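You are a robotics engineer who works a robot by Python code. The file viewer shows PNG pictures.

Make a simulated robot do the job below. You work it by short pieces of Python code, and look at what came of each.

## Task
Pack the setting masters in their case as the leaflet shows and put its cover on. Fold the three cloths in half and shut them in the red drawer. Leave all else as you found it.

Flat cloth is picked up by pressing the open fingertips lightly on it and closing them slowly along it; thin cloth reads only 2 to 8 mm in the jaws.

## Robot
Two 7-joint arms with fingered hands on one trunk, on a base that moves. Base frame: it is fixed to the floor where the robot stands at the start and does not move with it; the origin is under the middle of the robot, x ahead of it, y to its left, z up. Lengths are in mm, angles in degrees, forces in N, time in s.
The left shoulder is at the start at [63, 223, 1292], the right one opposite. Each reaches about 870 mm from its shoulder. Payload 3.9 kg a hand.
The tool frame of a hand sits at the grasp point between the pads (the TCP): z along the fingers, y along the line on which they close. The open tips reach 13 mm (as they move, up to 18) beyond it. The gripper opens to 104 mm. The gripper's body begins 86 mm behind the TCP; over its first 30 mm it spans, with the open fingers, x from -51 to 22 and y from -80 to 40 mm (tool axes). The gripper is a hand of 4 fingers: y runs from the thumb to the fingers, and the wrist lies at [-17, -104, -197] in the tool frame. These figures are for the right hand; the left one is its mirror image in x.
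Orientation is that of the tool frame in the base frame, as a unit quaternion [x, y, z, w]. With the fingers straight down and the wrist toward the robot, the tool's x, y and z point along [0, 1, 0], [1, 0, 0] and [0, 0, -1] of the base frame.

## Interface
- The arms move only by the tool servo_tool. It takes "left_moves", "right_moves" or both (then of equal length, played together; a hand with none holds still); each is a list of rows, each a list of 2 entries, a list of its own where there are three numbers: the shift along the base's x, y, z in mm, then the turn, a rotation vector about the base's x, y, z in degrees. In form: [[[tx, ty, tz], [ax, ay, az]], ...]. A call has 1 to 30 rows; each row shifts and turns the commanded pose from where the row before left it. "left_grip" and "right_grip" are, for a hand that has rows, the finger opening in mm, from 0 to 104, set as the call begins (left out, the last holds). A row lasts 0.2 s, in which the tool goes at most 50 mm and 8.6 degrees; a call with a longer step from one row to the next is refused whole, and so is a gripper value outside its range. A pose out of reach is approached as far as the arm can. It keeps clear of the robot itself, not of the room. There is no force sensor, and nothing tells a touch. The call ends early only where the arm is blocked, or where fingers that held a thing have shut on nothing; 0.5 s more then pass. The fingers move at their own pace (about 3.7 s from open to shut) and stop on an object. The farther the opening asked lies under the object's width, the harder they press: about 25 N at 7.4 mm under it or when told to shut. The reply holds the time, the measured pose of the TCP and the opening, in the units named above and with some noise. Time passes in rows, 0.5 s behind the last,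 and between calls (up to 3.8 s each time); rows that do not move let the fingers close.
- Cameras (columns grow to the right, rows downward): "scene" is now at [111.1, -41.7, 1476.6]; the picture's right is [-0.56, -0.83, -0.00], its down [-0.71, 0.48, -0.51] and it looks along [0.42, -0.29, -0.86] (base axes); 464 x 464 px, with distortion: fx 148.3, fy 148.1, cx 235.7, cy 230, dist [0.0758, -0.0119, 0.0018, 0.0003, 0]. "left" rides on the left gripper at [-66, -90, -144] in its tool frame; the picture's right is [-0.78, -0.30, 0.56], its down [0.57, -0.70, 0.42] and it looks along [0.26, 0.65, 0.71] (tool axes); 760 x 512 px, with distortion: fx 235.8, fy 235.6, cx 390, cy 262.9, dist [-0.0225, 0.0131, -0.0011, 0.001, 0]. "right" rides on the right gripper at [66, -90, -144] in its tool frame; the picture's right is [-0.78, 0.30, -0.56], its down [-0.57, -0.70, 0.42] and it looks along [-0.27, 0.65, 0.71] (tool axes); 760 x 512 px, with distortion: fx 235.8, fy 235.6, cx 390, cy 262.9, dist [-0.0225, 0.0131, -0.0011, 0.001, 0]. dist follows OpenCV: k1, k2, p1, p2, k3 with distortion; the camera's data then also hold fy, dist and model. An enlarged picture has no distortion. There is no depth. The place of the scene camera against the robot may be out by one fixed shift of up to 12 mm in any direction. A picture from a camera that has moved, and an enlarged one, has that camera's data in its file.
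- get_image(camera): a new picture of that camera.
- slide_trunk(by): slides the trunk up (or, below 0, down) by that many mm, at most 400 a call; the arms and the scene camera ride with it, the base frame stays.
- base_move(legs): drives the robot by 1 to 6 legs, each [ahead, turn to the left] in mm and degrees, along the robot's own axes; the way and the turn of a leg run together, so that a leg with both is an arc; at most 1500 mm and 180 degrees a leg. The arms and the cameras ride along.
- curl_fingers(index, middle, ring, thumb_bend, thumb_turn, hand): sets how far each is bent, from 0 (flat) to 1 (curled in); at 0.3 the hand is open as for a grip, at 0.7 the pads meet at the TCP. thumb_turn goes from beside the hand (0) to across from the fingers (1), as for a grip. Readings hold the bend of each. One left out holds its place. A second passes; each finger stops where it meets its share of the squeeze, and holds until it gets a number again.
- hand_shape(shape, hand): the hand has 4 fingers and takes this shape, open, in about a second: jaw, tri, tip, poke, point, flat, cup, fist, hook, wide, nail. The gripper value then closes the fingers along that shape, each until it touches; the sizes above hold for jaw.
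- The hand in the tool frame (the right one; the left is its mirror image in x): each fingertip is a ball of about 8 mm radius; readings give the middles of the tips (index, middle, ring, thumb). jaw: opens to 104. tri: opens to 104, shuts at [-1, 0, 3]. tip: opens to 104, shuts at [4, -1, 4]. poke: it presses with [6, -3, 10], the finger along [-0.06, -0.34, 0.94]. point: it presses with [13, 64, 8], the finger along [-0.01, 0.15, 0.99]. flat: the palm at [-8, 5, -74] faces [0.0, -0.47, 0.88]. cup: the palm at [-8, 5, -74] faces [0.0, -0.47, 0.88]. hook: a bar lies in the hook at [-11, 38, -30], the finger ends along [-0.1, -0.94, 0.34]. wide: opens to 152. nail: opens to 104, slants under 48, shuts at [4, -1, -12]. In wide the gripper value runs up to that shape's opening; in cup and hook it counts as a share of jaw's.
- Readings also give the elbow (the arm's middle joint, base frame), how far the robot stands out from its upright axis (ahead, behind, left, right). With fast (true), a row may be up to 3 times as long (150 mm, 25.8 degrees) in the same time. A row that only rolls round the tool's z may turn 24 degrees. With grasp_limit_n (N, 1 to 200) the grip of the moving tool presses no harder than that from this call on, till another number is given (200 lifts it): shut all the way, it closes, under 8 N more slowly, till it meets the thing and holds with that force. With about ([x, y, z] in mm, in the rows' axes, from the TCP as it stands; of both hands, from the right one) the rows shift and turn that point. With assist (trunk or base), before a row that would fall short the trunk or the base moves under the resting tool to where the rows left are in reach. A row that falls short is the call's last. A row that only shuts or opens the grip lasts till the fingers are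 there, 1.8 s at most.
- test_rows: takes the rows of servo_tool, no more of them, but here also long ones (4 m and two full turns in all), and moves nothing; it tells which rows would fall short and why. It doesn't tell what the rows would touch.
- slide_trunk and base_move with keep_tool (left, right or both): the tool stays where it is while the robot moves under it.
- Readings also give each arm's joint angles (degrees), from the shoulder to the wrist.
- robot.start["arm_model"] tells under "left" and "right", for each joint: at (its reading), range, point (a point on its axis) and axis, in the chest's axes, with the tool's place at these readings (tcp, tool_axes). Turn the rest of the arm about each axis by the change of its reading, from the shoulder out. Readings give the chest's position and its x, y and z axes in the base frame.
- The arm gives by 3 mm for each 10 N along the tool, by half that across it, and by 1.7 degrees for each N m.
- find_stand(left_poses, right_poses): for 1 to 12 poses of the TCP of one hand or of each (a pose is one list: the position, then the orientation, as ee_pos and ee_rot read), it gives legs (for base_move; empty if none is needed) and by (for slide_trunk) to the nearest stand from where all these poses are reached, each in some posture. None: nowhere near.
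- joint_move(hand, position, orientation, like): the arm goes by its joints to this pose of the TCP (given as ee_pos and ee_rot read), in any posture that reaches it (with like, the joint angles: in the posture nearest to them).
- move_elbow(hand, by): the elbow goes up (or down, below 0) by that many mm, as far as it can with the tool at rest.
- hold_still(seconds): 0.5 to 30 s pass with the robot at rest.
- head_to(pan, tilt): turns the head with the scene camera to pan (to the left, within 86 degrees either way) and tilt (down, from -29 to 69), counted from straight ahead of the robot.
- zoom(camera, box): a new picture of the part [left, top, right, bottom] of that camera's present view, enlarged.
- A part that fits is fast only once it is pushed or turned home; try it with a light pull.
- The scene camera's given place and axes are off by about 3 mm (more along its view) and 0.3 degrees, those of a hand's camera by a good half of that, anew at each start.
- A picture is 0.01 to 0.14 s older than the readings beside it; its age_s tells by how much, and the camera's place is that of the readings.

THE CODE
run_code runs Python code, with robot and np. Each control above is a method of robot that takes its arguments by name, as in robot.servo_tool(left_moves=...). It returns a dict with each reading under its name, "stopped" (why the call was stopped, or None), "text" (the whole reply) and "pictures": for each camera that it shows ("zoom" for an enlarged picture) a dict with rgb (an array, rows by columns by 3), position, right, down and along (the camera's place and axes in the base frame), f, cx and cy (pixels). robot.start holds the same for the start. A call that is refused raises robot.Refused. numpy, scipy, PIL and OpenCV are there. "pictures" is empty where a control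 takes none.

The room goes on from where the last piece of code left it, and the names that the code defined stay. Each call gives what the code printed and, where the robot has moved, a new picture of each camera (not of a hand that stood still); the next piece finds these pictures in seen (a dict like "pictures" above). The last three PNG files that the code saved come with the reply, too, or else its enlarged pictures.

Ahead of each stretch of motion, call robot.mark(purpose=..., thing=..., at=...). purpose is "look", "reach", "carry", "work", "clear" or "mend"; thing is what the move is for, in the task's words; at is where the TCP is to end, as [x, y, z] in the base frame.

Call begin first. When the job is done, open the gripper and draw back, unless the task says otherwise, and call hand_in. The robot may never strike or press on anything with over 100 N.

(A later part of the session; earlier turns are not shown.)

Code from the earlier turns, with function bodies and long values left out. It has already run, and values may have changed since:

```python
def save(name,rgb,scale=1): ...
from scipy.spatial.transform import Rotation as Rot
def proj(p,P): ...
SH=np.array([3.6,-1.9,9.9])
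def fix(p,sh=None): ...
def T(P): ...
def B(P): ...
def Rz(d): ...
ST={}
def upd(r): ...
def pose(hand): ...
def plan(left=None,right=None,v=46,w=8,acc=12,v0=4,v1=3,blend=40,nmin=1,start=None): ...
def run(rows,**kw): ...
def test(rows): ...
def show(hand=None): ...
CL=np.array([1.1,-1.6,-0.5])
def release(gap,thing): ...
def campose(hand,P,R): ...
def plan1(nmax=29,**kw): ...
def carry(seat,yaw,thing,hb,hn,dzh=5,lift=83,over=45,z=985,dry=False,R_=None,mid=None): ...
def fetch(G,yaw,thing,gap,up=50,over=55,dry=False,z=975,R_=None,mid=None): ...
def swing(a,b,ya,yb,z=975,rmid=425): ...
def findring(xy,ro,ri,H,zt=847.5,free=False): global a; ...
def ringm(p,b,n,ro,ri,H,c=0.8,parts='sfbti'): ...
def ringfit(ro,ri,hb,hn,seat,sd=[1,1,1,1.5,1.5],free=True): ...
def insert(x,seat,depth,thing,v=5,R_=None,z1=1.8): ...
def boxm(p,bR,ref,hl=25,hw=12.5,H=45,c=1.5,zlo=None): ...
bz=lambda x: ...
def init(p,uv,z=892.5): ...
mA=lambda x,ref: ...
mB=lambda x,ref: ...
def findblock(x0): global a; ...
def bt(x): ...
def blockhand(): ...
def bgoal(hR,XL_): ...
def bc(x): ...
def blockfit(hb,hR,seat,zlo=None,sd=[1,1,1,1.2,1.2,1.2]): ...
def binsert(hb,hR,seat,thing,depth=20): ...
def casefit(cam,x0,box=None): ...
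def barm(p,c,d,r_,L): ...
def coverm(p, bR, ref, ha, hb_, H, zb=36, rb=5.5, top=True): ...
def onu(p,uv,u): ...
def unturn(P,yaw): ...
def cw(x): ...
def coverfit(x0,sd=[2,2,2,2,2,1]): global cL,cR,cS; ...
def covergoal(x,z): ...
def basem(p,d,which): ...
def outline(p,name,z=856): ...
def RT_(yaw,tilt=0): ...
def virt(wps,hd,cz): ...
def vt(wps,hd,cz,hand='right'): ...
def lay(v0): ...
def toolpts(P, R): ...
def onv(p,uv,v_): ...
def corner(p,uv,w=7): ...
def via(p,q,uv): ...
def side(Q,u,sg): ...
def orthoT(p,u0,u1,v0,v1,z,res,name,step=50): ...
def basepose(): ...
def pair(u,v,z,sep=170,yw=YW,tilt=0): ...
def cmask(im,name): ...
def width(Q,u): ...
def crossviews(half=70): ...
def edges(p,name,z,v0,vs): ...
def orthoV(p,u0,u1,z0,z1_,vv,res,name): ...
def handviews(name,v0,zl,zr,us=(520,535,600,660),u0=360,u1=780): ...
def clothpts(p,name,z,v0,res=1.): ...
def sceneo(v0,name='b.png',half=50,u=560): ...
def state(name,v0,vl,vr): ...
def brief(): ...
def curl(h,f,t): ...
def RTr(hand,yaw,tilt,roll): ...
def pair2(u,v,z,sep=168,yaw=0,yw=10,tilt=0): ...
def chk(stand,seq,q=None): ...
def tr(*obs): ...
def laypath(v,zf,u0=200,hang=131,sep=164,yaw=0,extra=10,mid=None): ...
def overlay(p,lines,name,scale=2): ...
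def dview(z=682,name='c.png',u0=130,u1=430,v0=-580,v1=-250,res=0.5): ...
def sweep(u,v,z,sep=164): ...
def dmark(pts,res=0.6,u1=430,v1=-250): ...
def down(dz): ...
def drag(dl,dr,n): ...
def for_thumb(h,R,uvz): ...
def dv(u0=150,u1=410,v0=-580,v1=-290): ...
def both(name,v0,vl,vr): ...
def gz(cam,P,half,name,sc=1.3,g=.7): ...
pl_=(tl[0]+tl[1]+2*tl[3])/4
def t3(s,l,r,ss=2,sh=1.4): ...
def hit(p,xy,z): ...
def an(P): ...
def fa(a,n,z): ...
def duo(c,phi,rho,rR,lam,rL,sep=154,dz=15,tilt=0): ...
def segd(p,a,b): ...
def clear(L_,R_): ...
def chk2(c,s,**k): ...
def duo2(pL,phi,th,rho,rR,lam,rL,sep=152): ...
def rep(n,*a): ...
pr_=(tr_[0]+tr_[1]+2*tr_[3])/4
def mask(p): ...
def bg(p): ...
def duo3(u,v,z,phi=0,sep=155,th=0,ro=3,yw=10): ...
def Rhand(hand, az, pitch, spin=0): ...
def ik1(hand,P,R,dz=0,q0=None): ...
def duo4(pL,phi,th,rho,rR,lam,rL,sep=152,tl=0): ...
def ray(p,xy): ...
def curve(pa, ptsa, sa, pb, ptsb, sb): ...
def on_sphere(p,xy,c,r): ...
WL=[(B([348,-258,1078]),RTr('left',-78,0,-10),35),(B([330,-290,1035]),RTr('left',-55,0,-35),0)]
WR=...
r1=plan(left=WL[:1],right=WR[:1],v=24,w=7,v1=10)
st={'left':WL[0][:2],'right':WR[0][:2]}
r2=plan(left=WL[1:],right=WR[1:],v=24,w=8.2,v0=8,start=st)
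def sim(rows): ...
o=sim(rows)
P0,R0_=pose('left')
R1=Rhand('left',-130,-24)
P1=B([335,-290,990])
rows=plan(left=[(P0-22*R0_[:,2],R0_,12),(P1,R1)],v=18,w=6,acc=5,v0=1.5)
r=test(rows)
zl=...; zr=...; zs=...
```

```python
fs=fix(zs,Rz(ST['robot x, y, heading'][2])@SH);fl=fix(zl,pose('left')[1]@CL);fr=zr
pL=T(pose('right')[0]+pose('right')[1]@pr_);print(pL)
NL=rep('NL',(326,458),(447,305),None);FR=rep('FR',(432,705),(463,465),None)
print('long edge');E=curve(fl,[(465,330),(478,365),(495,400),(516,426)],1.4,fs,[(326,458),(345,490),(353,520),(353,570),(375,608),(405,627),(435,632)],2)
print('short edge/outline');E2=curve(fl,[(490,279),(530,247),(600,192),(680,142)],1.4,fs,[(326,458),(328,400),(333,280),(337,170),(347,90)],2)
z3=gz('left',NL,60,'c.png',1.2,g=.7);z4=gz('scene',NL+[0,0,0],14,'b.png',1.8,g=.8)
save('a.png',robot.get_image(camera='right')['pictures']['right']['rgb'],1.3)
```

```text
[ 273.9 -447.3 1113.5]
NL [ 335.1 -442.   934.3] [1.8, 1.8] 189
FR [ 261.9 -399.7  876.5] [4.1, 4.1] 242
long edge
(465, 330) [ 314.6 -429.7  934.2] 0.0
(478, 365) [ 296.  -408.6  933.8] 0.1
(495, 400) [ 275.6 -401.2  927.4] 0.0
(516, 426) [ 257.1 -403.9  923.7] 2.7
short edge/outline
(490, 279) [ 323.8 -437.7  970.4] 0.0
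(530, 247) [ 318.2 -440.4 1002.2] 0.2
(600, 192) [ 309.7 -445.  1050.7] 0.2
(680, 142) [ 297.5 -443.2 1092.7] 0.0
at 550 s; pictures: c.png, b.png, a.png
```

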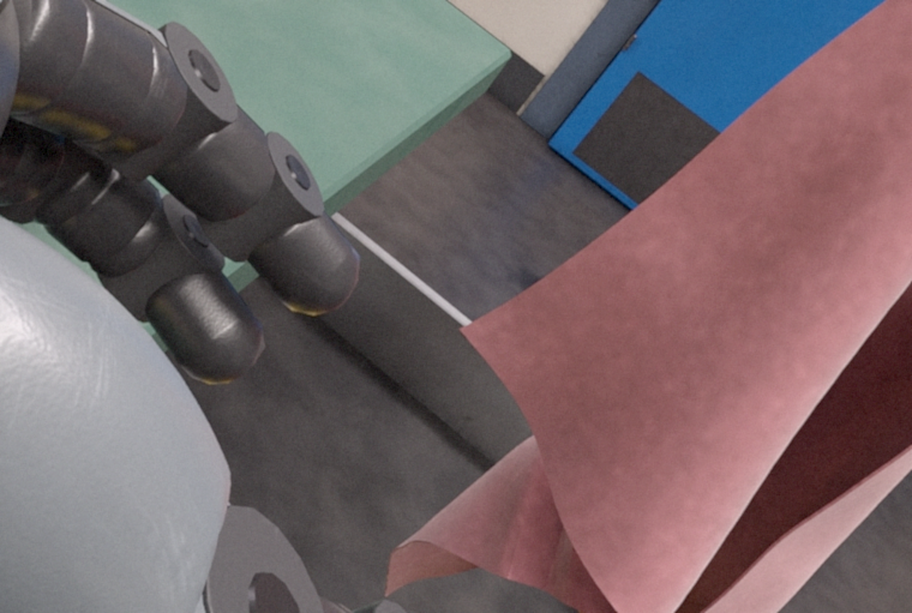

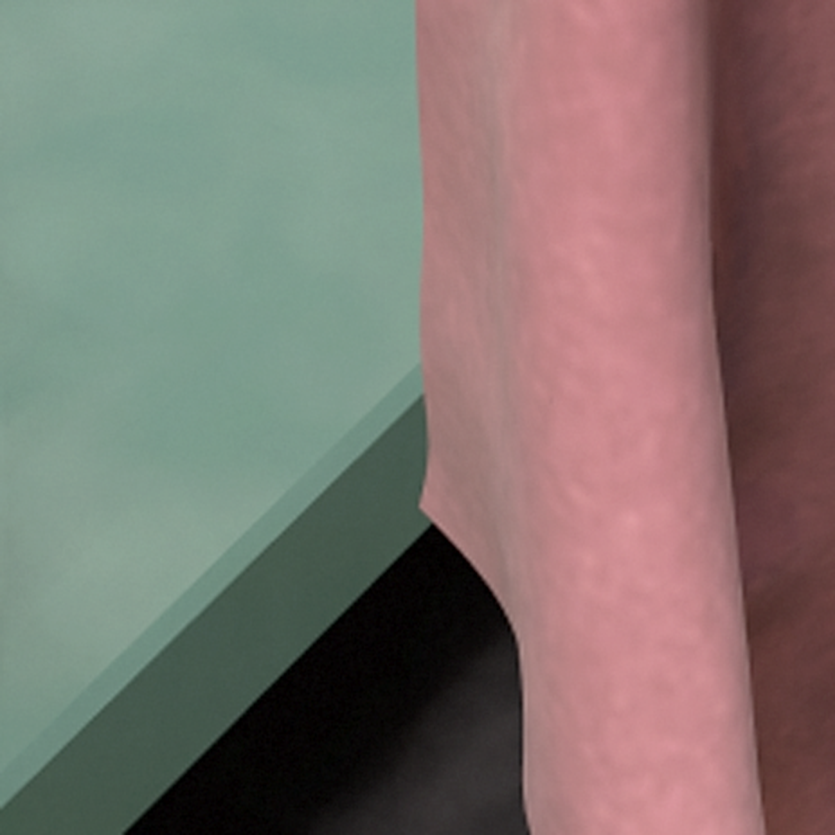

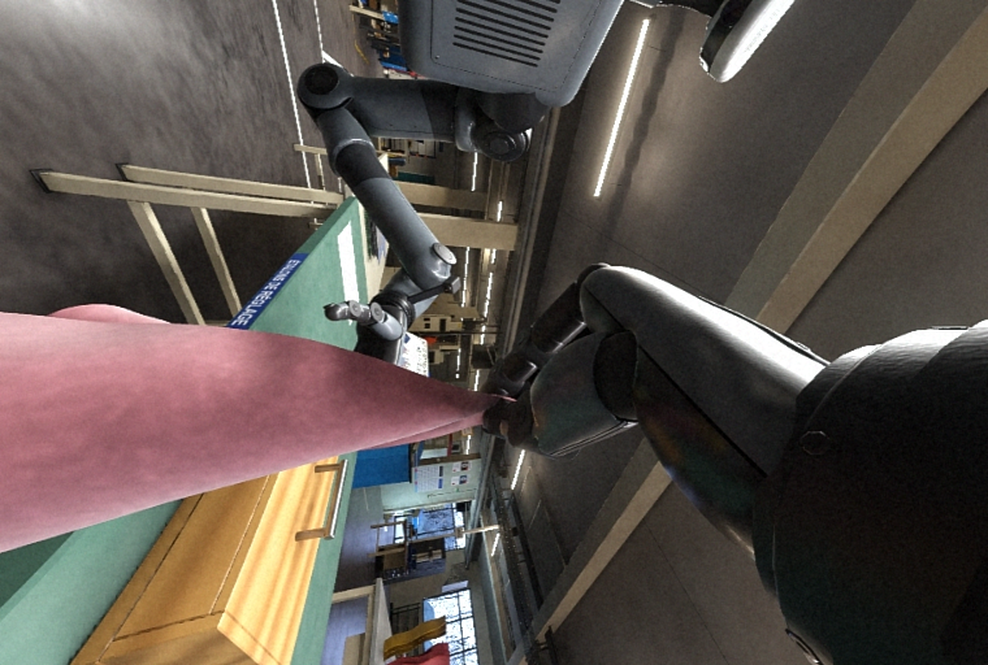

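```python
for P,az,p,sp in(([245,-420,1125],55,-20,-150),([240,-400,1125],60,-15,-150),([235,-380,1125],65,-10,-145),([230,-380,1125],70,-10,-135),([230,-380,1125],70,-20,-135)):
    print(P,az,p,sp,*ik1('right',P,Rhand('right',az,p,sp)))
for P,az,p in(([275,-370,960],-150,-10),([275,-370,960],-160,-10),([275,-370,960],-170,-10)):
    print('L',P,az,p,*ik1('left',P,Rhand('left',az,p)))
```

```text
[245, -420, 1125] 55 -20 -150 0.0 [  47.   23.   -6.   77.  133. -112. -112.] [ -82. -472. 1061.] [ 212. -639. 1157.]
[240, -400, 1125] 60 -15 -150 0.0 [  46.   20.   -7.   76.  138. -114. -114.] [ -76. -464. 1055.] [ 225. -622. 1140.]
[235, -380, 1125] 65 -10 -145 0.0 [  44.   18.   -8.   75.  142. -114. -111.] [ -73. -452. 1044.] [ 236. -603. 1114.]
[230, -380, 1125] 70 -10 -135 0.0 [  44.   17.   -8.   72.  146. -114. -102.] [ -71. -451. 1043.] [ 240. -602. 1099.]
[230, -380, 1125] 70 -20 -135 0.0 [  47.   19.   -9.   75.  141. -114.  -98.] [ -70. -460. 1054.] [ 240. -603. 1135.]
L [275, -370, 960] -150 -10 0.0 [ -1.   7.  -3. 114.  78. -67.  22.] [155.  75. 928.] [ 394. -181.  977.]
L [275, -370, 960] -160 -10 0.0 [  6.   8.  -1. 106.  84. -77.  19.] [184.  50. 934.] [ 425. -205.  977.]
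L [275, -370, 960] -170 -10 0.0 [ 13.   8.   1.  97.  89. -86.  15.] [211.  24. 944.] [ 451. -233.  977.]
at 550 s; pictures: none, as the robot has not moved
```

```python
Rg=Rhand('left',-157,-10);pre=B([327,-343,978])
rows=plan(left=[(pre,Rg)],right=[(B([240,-400,1128]),Rhand('right',57,-15,-150))],v=18,w=5,acc=5);r=test(rows);print(sim(rows))
if 'every row' in r['text']:
    robot.mark(purpose='reach',thing='pink cloth',at=B([277,-364,967]).round().tolist())
    run(rows);brief();show('left')
    zs=gz('scene',[280,-370,970],24,'b.png',2,g=.8)
    zl=gz('left',[280,-370,960],130,'c.png',1.4,g=.8)
    zr=gz('right',[280,-370,960],110,'a.png',1.4,g=.6)
```

```text
9 rows: every row is in reach
left fingertips at the last pose, as now bent (base frame): [[385.0, -324.0, 987.0], [388.0, -322.0, 966.0], [395.0, -318.0, 946.0], [353.0, -265.0, 978.0]]
right fingertips at the last pose, as now bent (base frame): [[289.0, -355.0, 1123.0], [301.0, -356.0, 1137.0], [311.0, -360.0, 1152.0], [304.0, -363.0, 1124.0]]
[(208, 241), (204, 236), (198, 230), (192, 223), (188, 218), (185, 214), (183, 212), (183, 211), (183, 211)]
t 557.0 left [ 327.1 -343.7  978.1] tilt -0.18 gap 49.7 tips [[334.1, -376.7, 987.1], [338.0, -374.7, 966.7], [311.1, -313.2, 977.6]]
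t 557.0 right [ 239.4 -399.9 1127.9] tilt 28.65 gap 0.0 tips [[235.5, -394.4, 1122.5], [245.8, -396.0, 1137.0], [247.7, -403.0, 1125.1]]
left [ 373.3 -292.9  978.1] yaw -58.8 z-axis [-48.3 -29.2] gap 49.7 q [7.5, 15.8, 3.0, 105.7, 91.5, -75.7, 20.5] elbow [206.3, 106.0, 943.0]
base [-87.1, -52.9, -36.9] chest [-85.9, -51.8, 1215.0] t 557.0
at 564 s; pictures: scene, right, left, b.png, c.png, a.png
```

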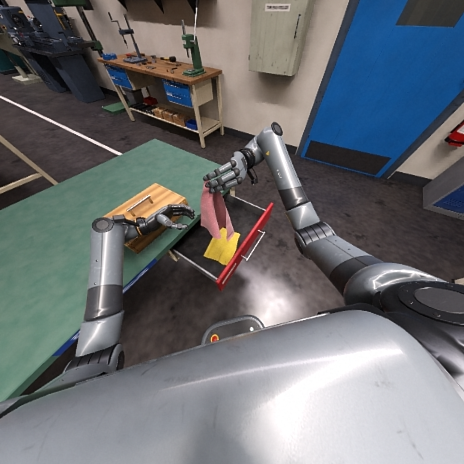

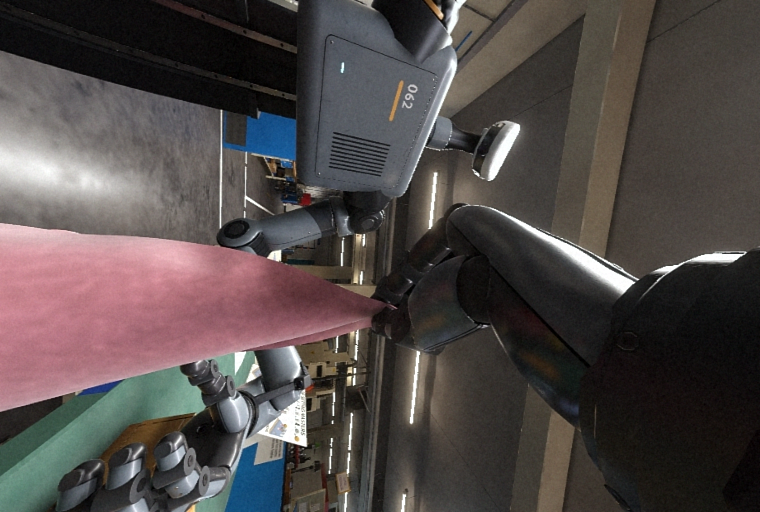

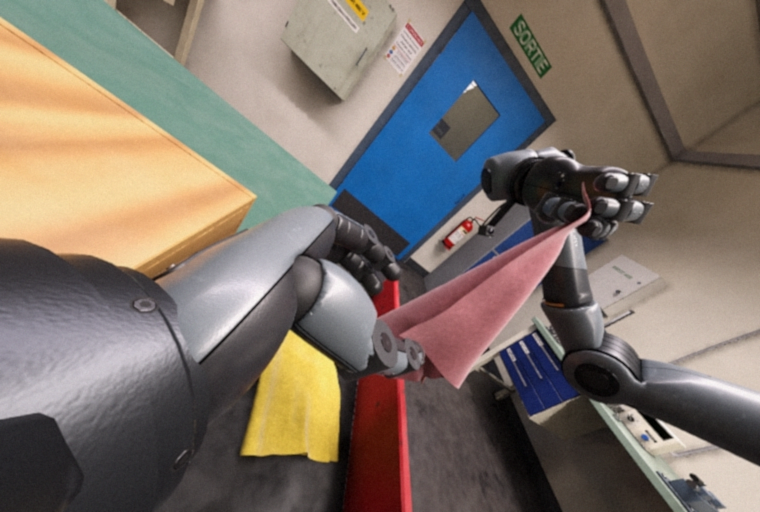

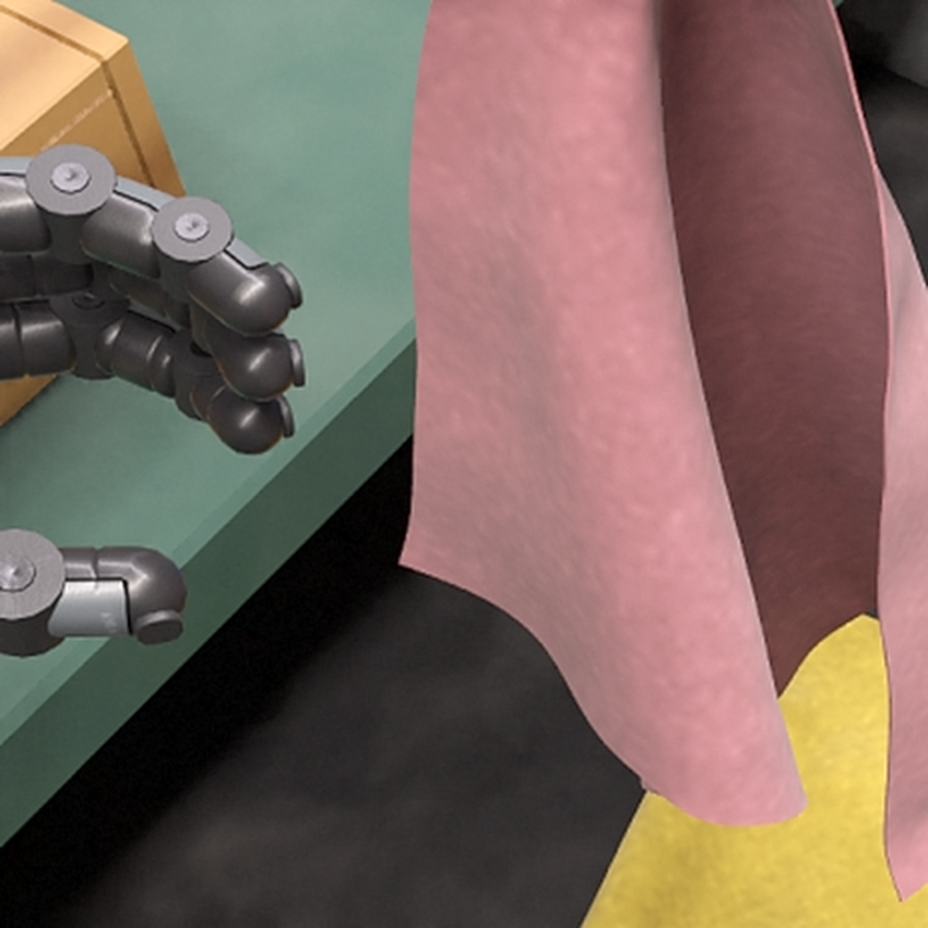

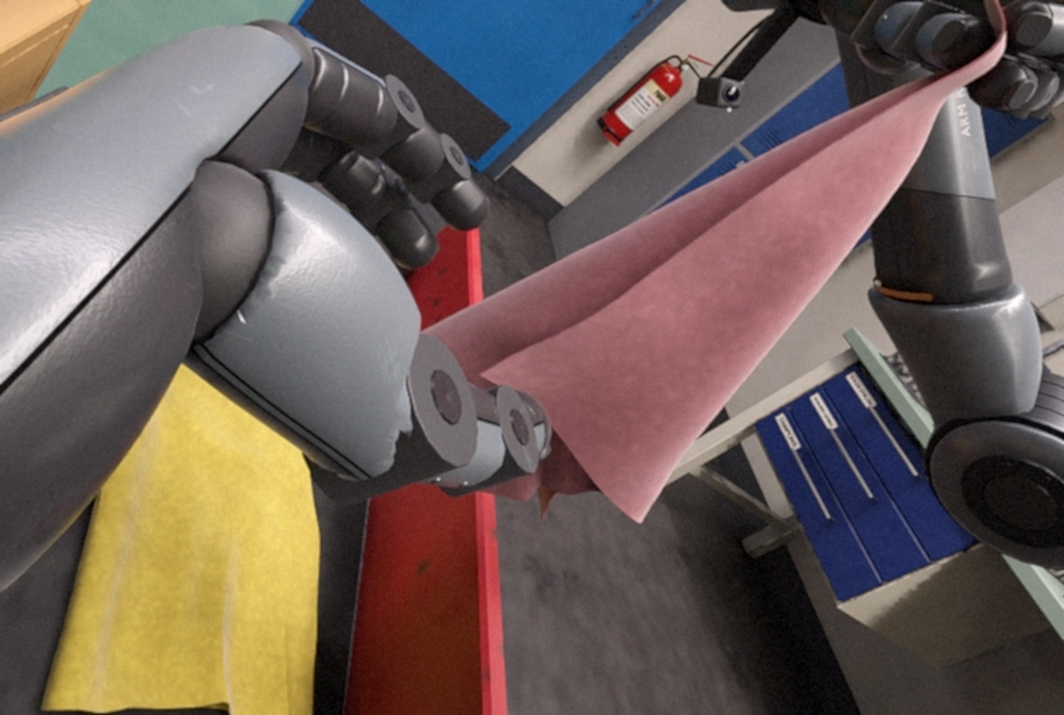

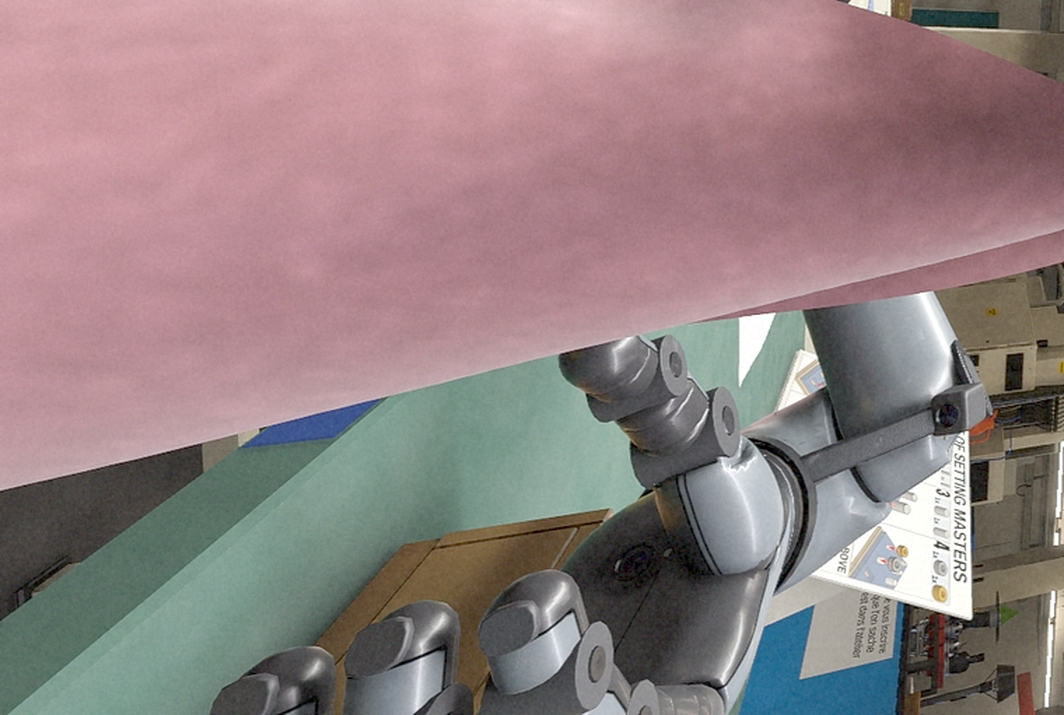

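```python
fs=fix(zs,Rz(ST['robot x, y, heading'][2])@SH);fl=fix(zl,pose('left')[1]@CL);fr=zr
pL=T(pose('right')[0]+pose('right')[1]@pr_)
NL=rep('NL',(399,565),(481,376),None)
P0,R0_=pose('left');tool=lambda X:((B(X)-P0)@R0_).round(1)
print('corner',tool(NL))
E2=curve(fl,[(520,351),(570,327),(620,294),(700,237)],1.4,fs,[(399,565),(410,520),(413,450),(417,350),(411,220),(420,70),(432,0)],2);print(tool(E2))
E=curve(fl,[(560,438),(590,475),(615,503)],1.4,fs,[(399,565),(470,592),(535,635),(590,720),(650,788),(720,823),(790,820)],2);print(tool(E))
Xt,e=tr((fs,(150/2,585/2)),(fl,(517/1.4,420/1.4)));Xi,e2=tr((fs,(253/2,297/2)),(fl,(461/1.4,205/1.4)));print(tool(Xi),e2,ST['left_fingertips'])
```

```text
NL [ 294.  -360.9  947.9] [1.9, 1.9] 189
corner [23.3  3.  41.8]
(520, 351) [ 289.6 -362.3  962. ] 0.0
(570, 327) [ 284.4 -363.3  980.1] 0.1
(620, 294) [ 281.1 -365.9  999.4] 0.1
(700, 237) [ 276.9 -370.2 1029.5] 0.1
[[  8.7   2.6  43.9]
 [-10.1   1.4  45.9]
 [-29.8   2.4  46.6]
 [-60.4   4.7  46.9]]
(560, 438) [ 249.  -360.   941.9] 0.1
(590, 475) [ 231.6 -354.2  939.6] 0.0
(615, 503) [ 209.9 -355.3  933.3] 0.0
[[ 22.2 -15.3  83.3]
 [ 22.2 -27.4  97.3]
 [ 24.9 -34.8 118.5]]
[-8.5 36.5  2.7] [1.8, 1.8] [[-10.1, 33.1, 4.7], [10.8, 32.8, 4.0], [32.3, 33.2, 0.1], [0.1, -34.3, 2.9]]
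at 564 s; pictures: none, as the robot has not moved
```

```python
G=P0+R0_@np.array([1.,-1,57.5])
run(plan(left=[(G,R0_)],v=20),left_grip=36)
r=upd(robot.servo_tool(left_moves=[[[0,0,0],[0,0,0]]],left_grip=0,grasp_limit_n=15));brief();print(ST['left_bend'])
zs=gz('scene',[270,-370,970],24,'b.png',1.6,g=.8)
zl=gz('left',[270,-370,970],110,'c.png',1.2,g=.8)
```

```text
t 572.9 left [ 274.4 -364.7  967.4] tilt -0.14 gap 0.0 tips [[271.7, -370.5, 973.7], [272.1, -367.2, 955.9], [266.5, -356.9, 966.6]]
t 572.9 right [ 239.5 -399.9 1127.8] tilt 28.65 gap 0.0 tips [[235.6, -394.3, 1122.4], [246.0, -395.9, 1136.9], [247.8, -402.9, 1125.0]]
[0.7, 0.71, 0.72, 0.7, 1.0]
at 576 s; pictures: scene, left, b.png, c.png
```

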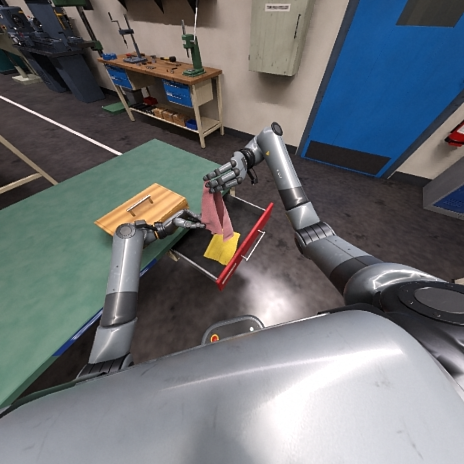

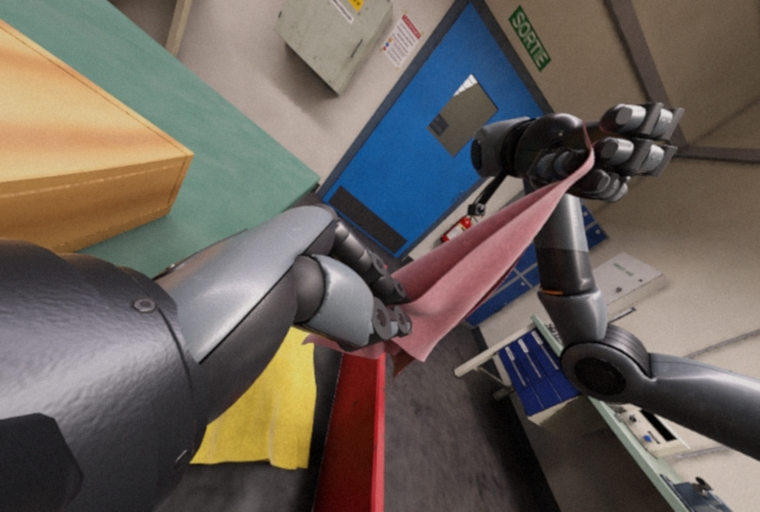

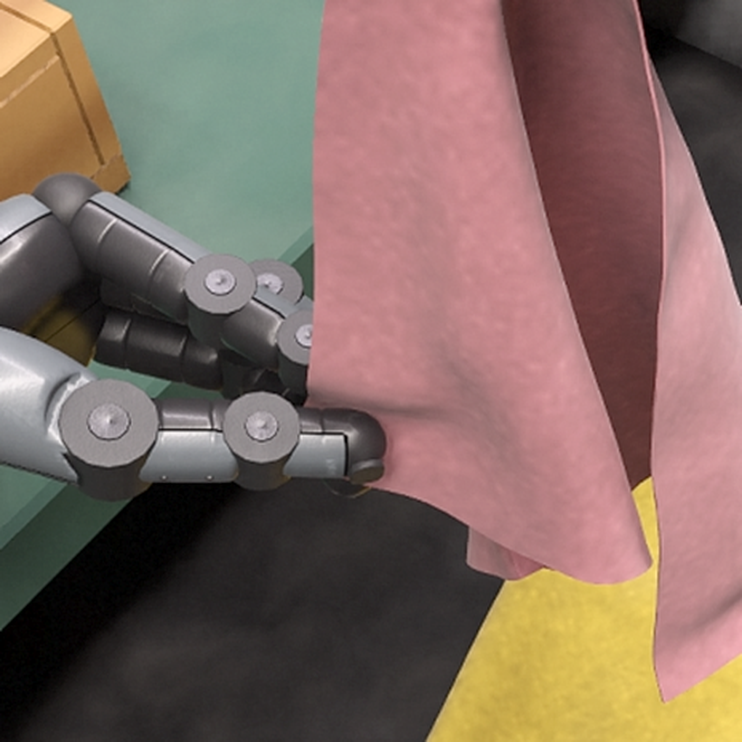

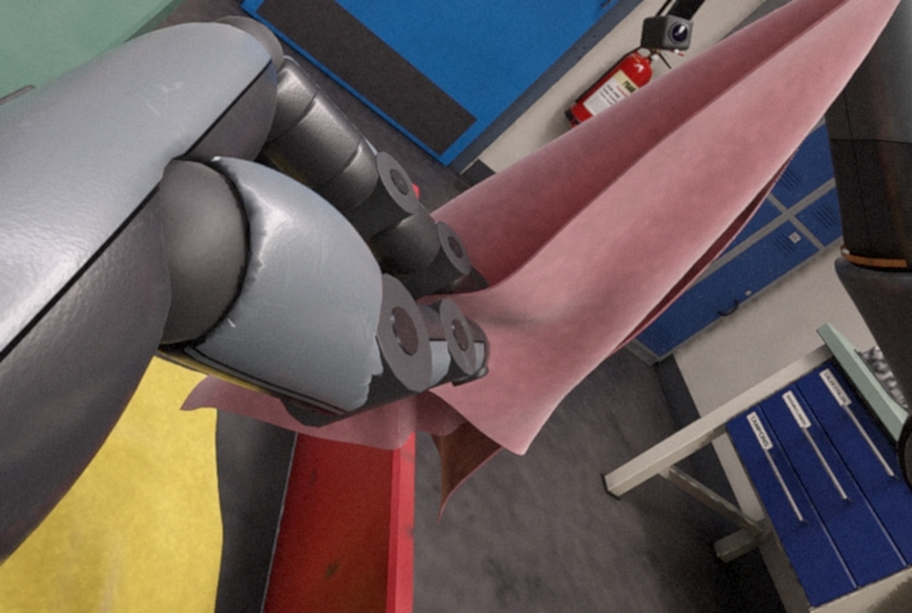

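```python
WL=[(B([305,-350,1030]),Rhand('left',-153,-38),30),(B([305,-382,1112]),RTr('left',-58,8,-10),0)]
WR=[(B([212,-452,1100]),Rhand('right',48,-12,-140),30),(B([208,-486,1050]),Rhand('right',42,-5,-125),0)]
rows=plan(left=WL,right=WR,v=22,w=7,acc=7);r=test(rows);o=sim(rows);print(o)
if 'every row' in r['text'] and max(x[0] for x in o)<172:
    robot.mark(purpose='mend',thing='pink cloth',at=WL[-1][0].round().tolist())
    run(rows)
    P0,R0_=pose('right');P1=B([185,-485,965]);R1=Rhand('right',48,-14,0)
    rows=plan(right=[(B([186,-505,1025]),Rhand('right',44,-8,-85),25),(P1,R1)],v=18,w=8.4,acc=5,v0=2)
    rows['right_moves']=[[[0,0,.05],[0,0,0]]]*2+rows['right_moves'];r=test(rows)
    if 'every row' in r['text']: run(rows,right_grip=50)
    brief()
    zs=gz('scene',[290,-400,960],40,'b.png',2,g=.8)
    zl=gz('left',[290,-400,950],100,'c.png',1.4,g=.8)
    zr=gz('right',[290,-400,950],170,'a.png',1.4,g=.7)
```

```text
13 rows: every row is in reach
left fingertips at the last pose, as now bent (base frame): [[353.0, -341.0, 1110.0], [366.0, -330.0, 1105.0], [380.0, -317.0, 1107.0], [350.0, -326.0, 1106.0]]
right fingertips at the last pose, as now bent (base frame): [[273.0, -443.0, 1048.0], [286.0, -451.0, 1057.0], [296.0, -464.0, 1066.0], [283.0, -453.0, 1043.0]]
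[(163, 165), (156, 163), (148, 161), (143, 165), (140, 171), (139, 176), (139, 180), (138, 185), (140, 191), (143, 196), (148, 200), (152, 203), (155, 205)]
20 rows: every row is in reach
right fingertips at the last pose, as now bent (base frame): [[259.0, -450.0, 971.0], [255.0, -453.0, 953.0], [249.0, -458.0, 937.0], [246.0, -446.0, 962.0]]
t 585.9 left [ 305.  -381.6 1112.5] tilt 7.90 gap 0.0 tips [[300.4, -389.0, 1110.4], [314.5, -378.5, 1105.8], [300.4, -372.8, 1107.4]]
t 585.9 right [ 183.9 -484.4  964.5] tilt -0.09 gap 49.4 tips [[212.6, -501.6, 972.8], [209.5, -505.6, 953.6], [161.2, -461.2, 963.4]]
at 587 s; pictures: scene, right, left, b.png, c.png, a.png
```

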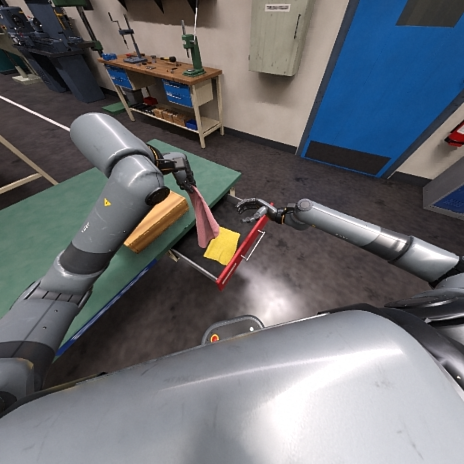

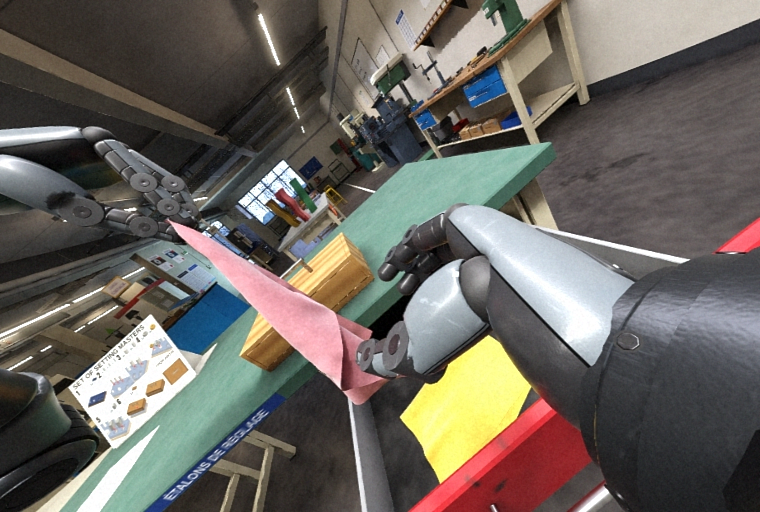

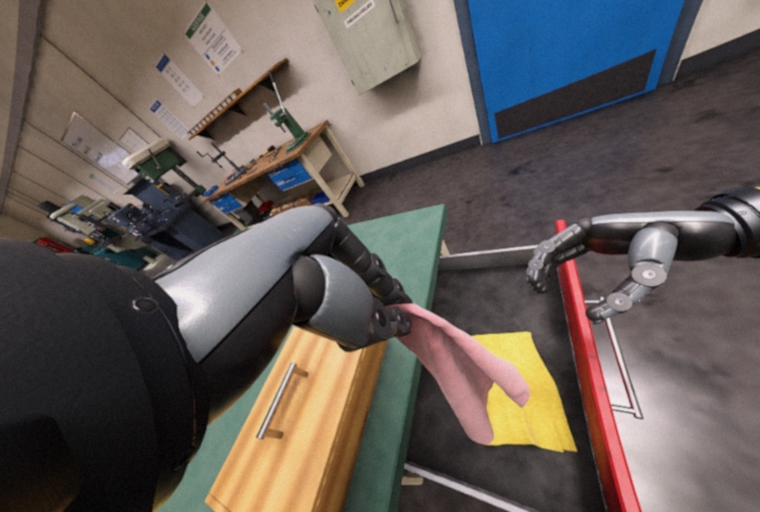

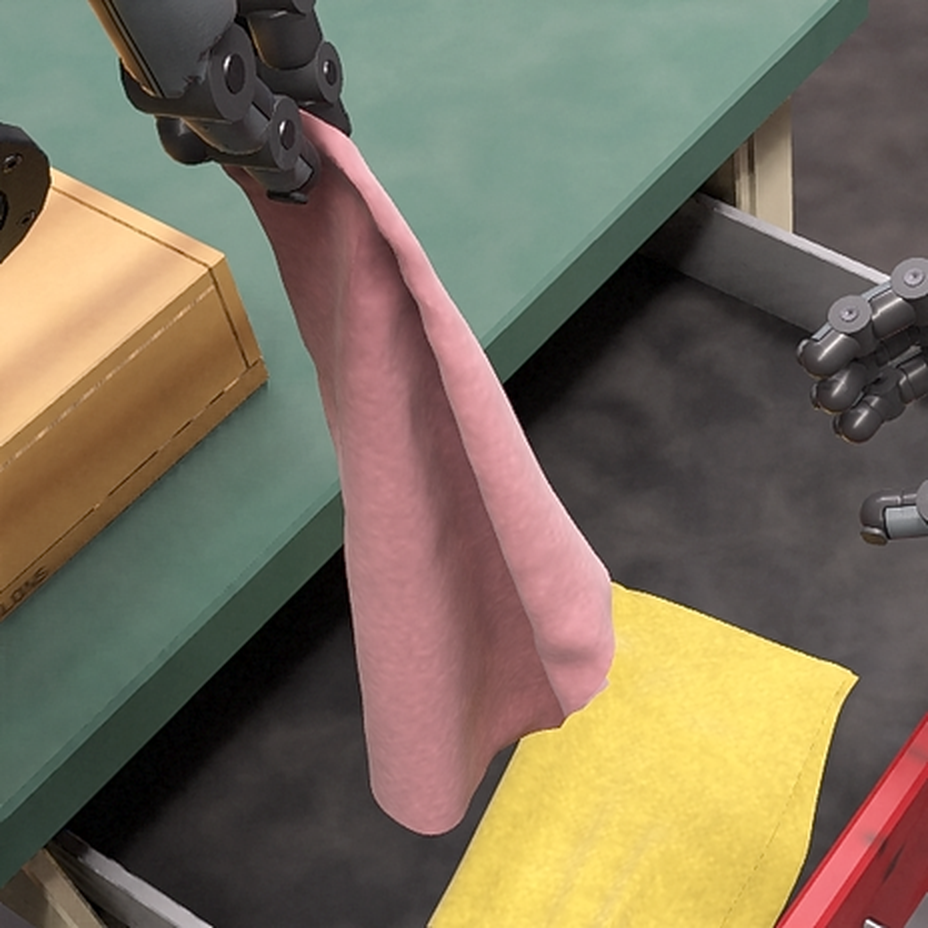

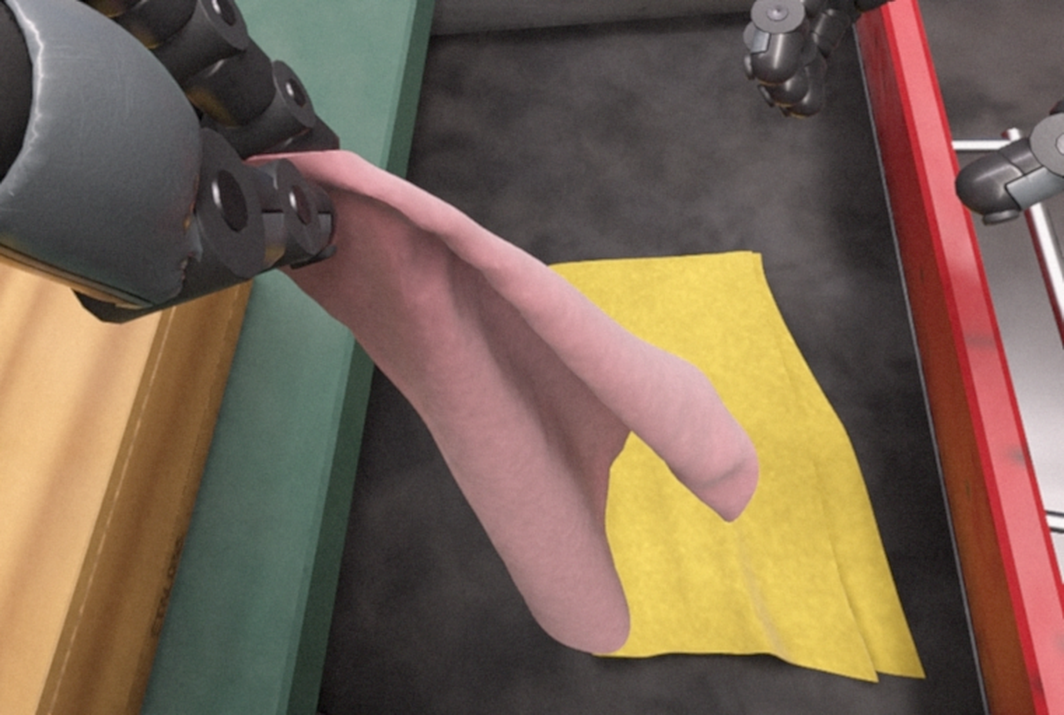

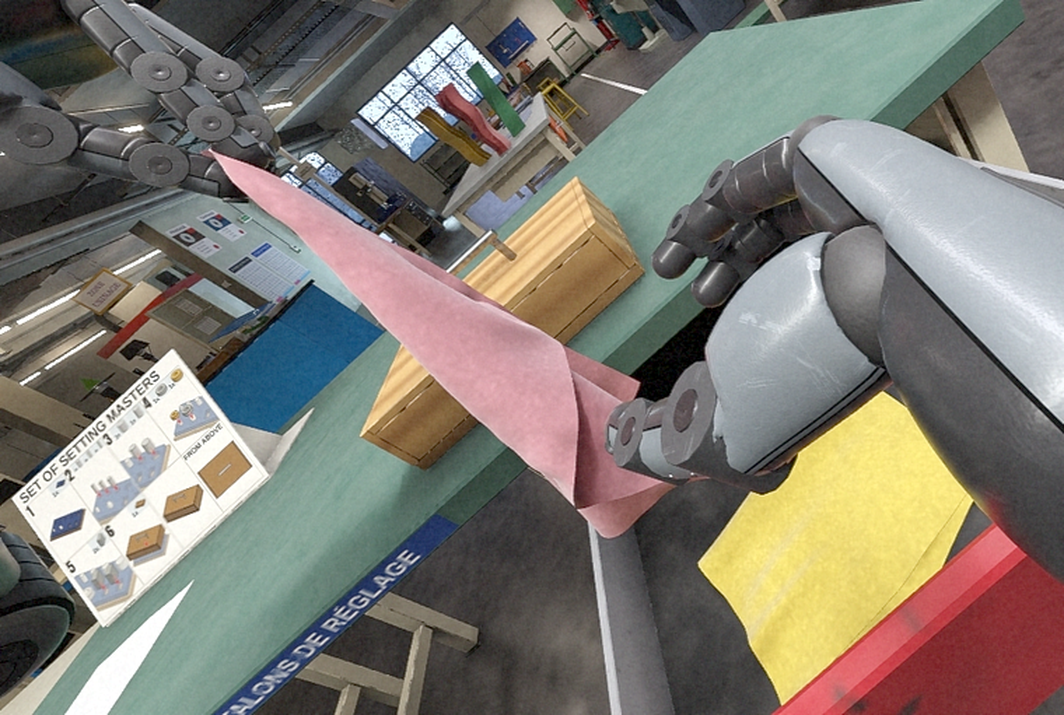

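```python
fs=fix(zs,Rz(ST['robot x, y, heading'][2])@SH);fl=fix(zl,pose('left')[1]@CL);fr=zr
pL=T(pose('left')[0]+pose('left')[1]@pl_);print(pL)
NR=rep('NR',(565,719),(731,521),(575,505));rep('lobe tip',(611,578),(700,370),(565,347))
print('long');E=curve(fr,[(574,480),(578,450),(579,415),(574,380),(566,350)],1.4,fs,[(565,719),(590,702),(606,683),(613,650),(612,610),(611,575)],2)
print('short');E2=curve(fl,[(700,498),(668,467),(630,430),(560,355),(490,275),(410,217)],1.4,fs,[(565,719),(548,680),(533,635),(510,570),(470,455),(425,330),(395,260),(345,175)],2)
z3=gz('left',NR+[0,-10,10],40,'c.png',1.1,g=.8);z4=gz('scene',NR+[0,-10,10],12,'b.png',1.6,g=.8);z2=gz('right',NR+[0,-10,10],60,'a.png',1.1,g=.8)
```

```text
[ 303.6 -379.3 1107.8]
NR [ 236.1 -371.7  891.4] [1.4, 2.5, 1.3] 227
lobe tip [ 243.4 -413.2  944.8] [12.1, 12.1, 23.1] 177
long
(574, 480) [ 226.9 -391.   912.1] 0.0
(578, 450) [ 232.8 -401.5  919.4] 0.1
(579, 415) [ 240.5 -412.6  929.3] 0.1
(574, 380) [ 245.  -416.8  935.9] 8.5
(566, 350) [ 246.6 -419.5  944.3] 16.1
short
(700, 498) [ 245.2 -379.2  874. ] 1.8
(668, 467) [ 259.4 -393.3  843.3] 1.0
(630, 430) [ 276.1 -407.   830.4] 0.0
(560, 355) [ 285.  -404.9  930.5] 0.0
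(490, 275) [ 286.  -398.2 1018.9] 0.0
(410, 217) [ 336.1 -439.7  964.3] 0.1
at 587 s; pictures: c.png, b.png, a.png
```

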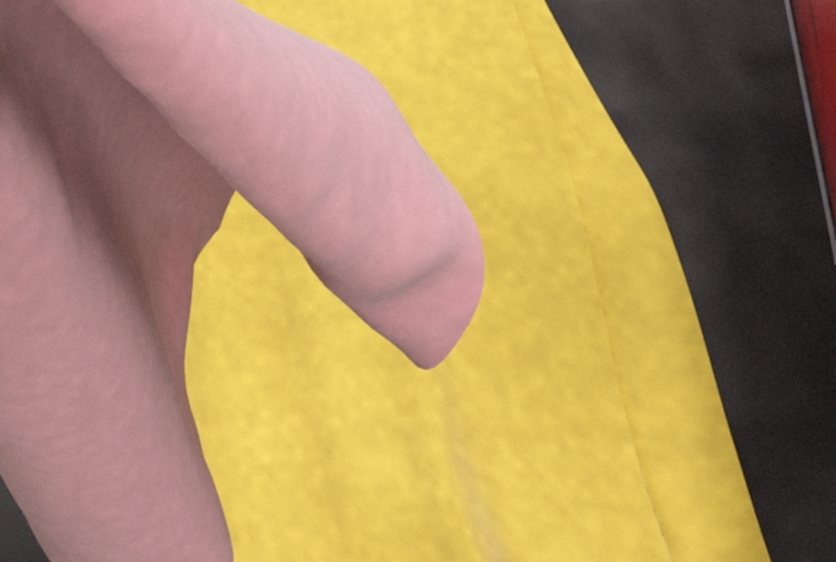

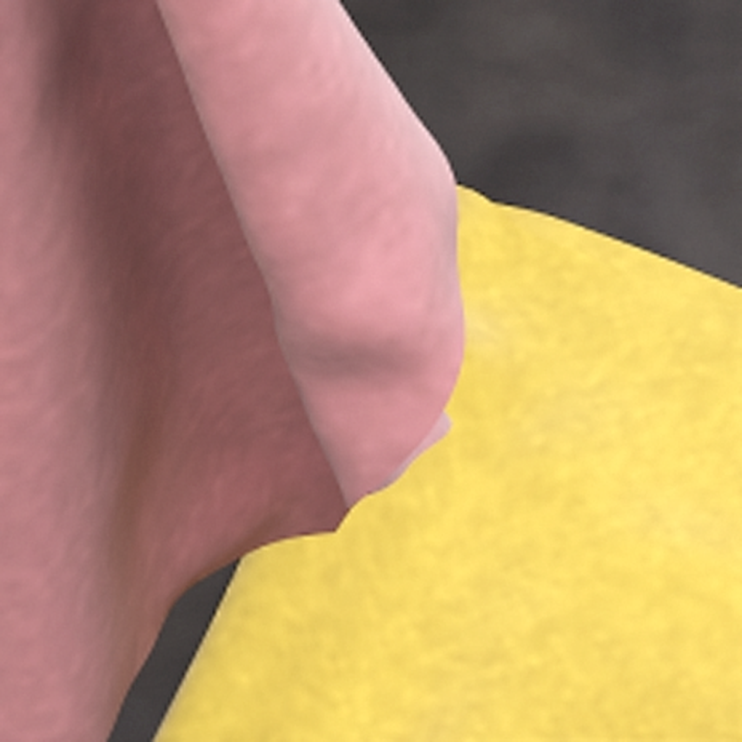

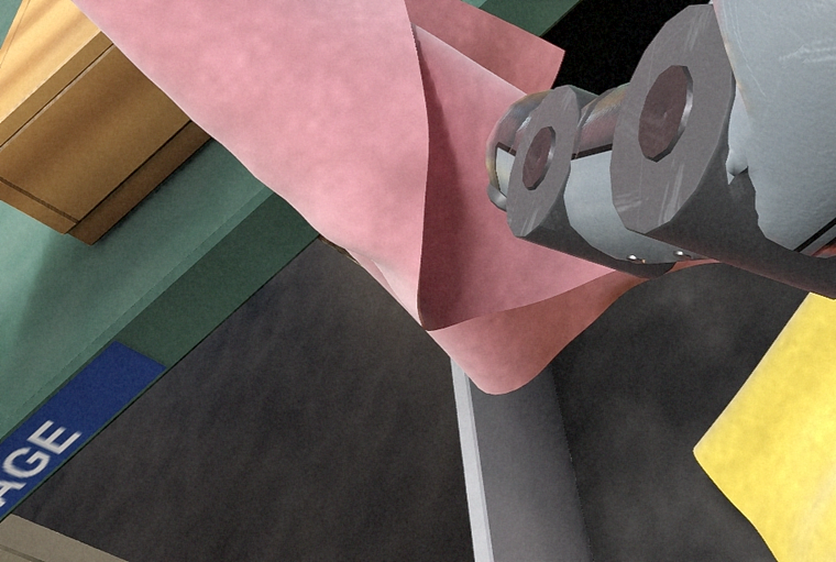

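```python
print(on_sphere(fr,np.array((565,347))/1.4,pL,190))
Lout=[(410,180),(480,225),(551,265),(600,307),(632,337),(665,352),(700,370),(730,415),(755,455),(758,480),(745,508),(731,521)]
print('edge R vs L outline');E=curve(fr,[(565,347),(573,375),(579,415),(578,450),(574,480)],1.4,fl,Lout,1.4)
for e_ in E: print(round(np.linalg.norm(e_-pL)),(proj(fs,B(e_))*2).round())
for xy in[(565,347),(573,375),(579,415),(578,450),(574,480),(520,318),(470,295),(400,255)]:
    o,d=ray(fr,np.array(xy)/1.4);print(xy,[( (o+d*s).round().tolist(),round(np.linalg.norm(o+d*s-pL)),(proj(fl,B(o+d*s))*1.4).round().tolist()) for s in(240,270,300)])
z2=gz('right',[270,-410,950],75,'a.png',1.4,g=1)
```

```text
[array([ 175., -462.,  995.]), array([ 327., -402.,  921.])]
edge R vs L outline
(565, 347) [ 274.3 -422.3  946.2] 0.1
(573, 375) [ 265.  -416.7  935.1] 0.1
(579, 415) [ 246.3 -409.7  925.7] 0.0
(578, 450) [ 235.2 -400.2  917.8] 0.0
(574, 480) [ 228.4 -390.1  910.9] 0.1
170 [546. 487.]
181 [561. 528.]
193 [594. 581.]
203 [605. 626.]
211 [605. 665.]
(565, 347) [([239.0, -436.0, 964.0], 168, [691.0, 241.0]), ([264.0, -426.0, 951.0], 168, [614.0, 279.0]), ([289.0, -416.0, 939.0], 174, [544.0, 313.0])]
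(573, 375) [([231.0, -431.0, 954.0], 178, [720.0, 270.0]), ([256.0, -421.0, 940.0], 179, [644.0, 310.0]), ([280.0, -410.0, 927.0], 185, [576.0, 346.0])]
(579, 415) [([221.0, -423.0, 942.0], 190, [762.0, 312.0]), ([244.0, -411.0, 927.0], 193, [689.0, 355.0]), ([267.0, -399.0, 912.0], 200, [622.0, 394.0])]
(578, 450) [([211.0, -414.0, 935.0], 199, [800.0, 350.0]), ([233.0, -401.0, 919.0], 202, [728.0, 397.0]), ([255.0, -389.0, 903.0], 210, [662.0, 439.0])]
(574, 480) [([203.0, -407.0, 931.0], 205, [834.0, 383.0]), ([224.0, -393.0, 914.0], 210, [762.0, 433.0]), ([245.0, -379.0, 898.0], 218, [697.0, 478.0])]
(520, 318) [([246.0, -431.0, 987.0], 144, [656.0, 225.0]), ([273.0, -420.0, 977.0], 141, [572.0, 264.0]), ([299.0, -410.0, 967.0], 144, [496.0, 299.0])]
(470, 295) [([250.0, -424.0, 1009.0], 121, [631.0, 213.0]), ([277.0, -412.0, 1003.0], 113, [539.0, 255.0]), ([304.0, -400.0, 996.0], 114, [455.0, 293.0])]
(400, 255) [([253.0, -418.0, 1042.0], 92, [600.0, 179.0]), ([280.0, -405.0, 1039.0], 77, [494.0, 222.0]), ([307.0, -393.0, 1036.0], 73, [397.0, 262.0])]
at 587 s; pictures: a.png
```

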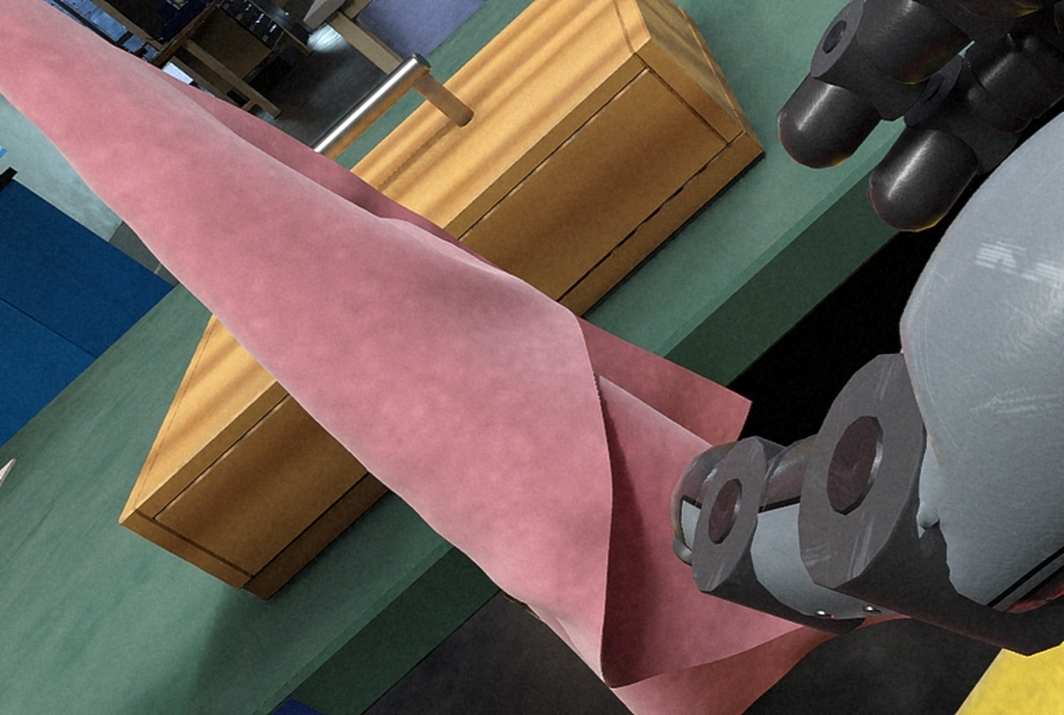

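```python
R1=RTr('left',-135,8,-14);P1=B([300,-378,1122]);print(ik1('left',T(P1),R1))
Rr_=Rhand('right',88,-16);Pr_=B([262,-462,985]);print(ik1('right',T(Pr_),Rr_))
rows=plan(left=[(P1,R1)],right=[(Pr_,Rr_)],v=18,w=8,acc=6);r=test(rows);o=sim(rows);print(o)
if 'every row' in r['text']:
    robot.mark(purpose='reach',thing='pink cloth',at=B([262,-365,960]).round().tolist())
    run(rows);brief()
    zs=gz('scene',[275,-380,960],28,'b.png',2,g=.8)
    zl=gz('left',[275,-380,950],75,'c.png',1.4,g=.8)
    zr=gz('right',[275,-370,950],110,'a.png',1.4,g=.8)
```

```text
(np.float64(0.0), array([  51.,   25.,  -11.,   99.,   92., -107.,  -20.]), array([ 350.,  -61., 1083.]), array([ 437., -332., 1293.]))
(np.float64(0.0), array([ 42.,  42., -36.,  77., 132., -69.,  -1.]), array([-165., -506., 1077.]), array([ 151., -652., 1023.]))
12 rows: every row is in reach
left fingertips at the last pose, as now bent (base frame): [[343.0, -329.0, 1120.0], [357.0, -339.0, 1114.0], [373.0, -349.0, 1115.0], [357.0, -323.0, 1116.0]]
right fingertips at the last pose, as now bent (base frame): [[359.0, -409.0, 994.0], [359.0, -415.0, 974.0], [361.0, -424.0, 955.0], [294.0, -420.0, 985.0]]
[(215, 263), (211, 258), (206, 251), (200, 242), (194, 232), (187, 221), (181, 211), (176, 200), (171, 191), (168, 184), (166, 180), (165, 178)]
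t 589.7 left [ 300.2 -377.7 1121.9] tilt 7.87 gap 0.0 tips [[292.0, -374.8, 1120.3], [305.1, -385.9, 1114.6], [306.6, -372.6, 1116.8]]
t 589.7 right [ 262.8 -462.1  985.6] tilt 0.35 gap 49.4 tips [[295.8, -456.3, 993.9], [296.1, -462.1, 974.9], [230.5, -459.0, 984.2]]
at 590 s; pictures: scene, right, left, b.png, c.png, a.png
```

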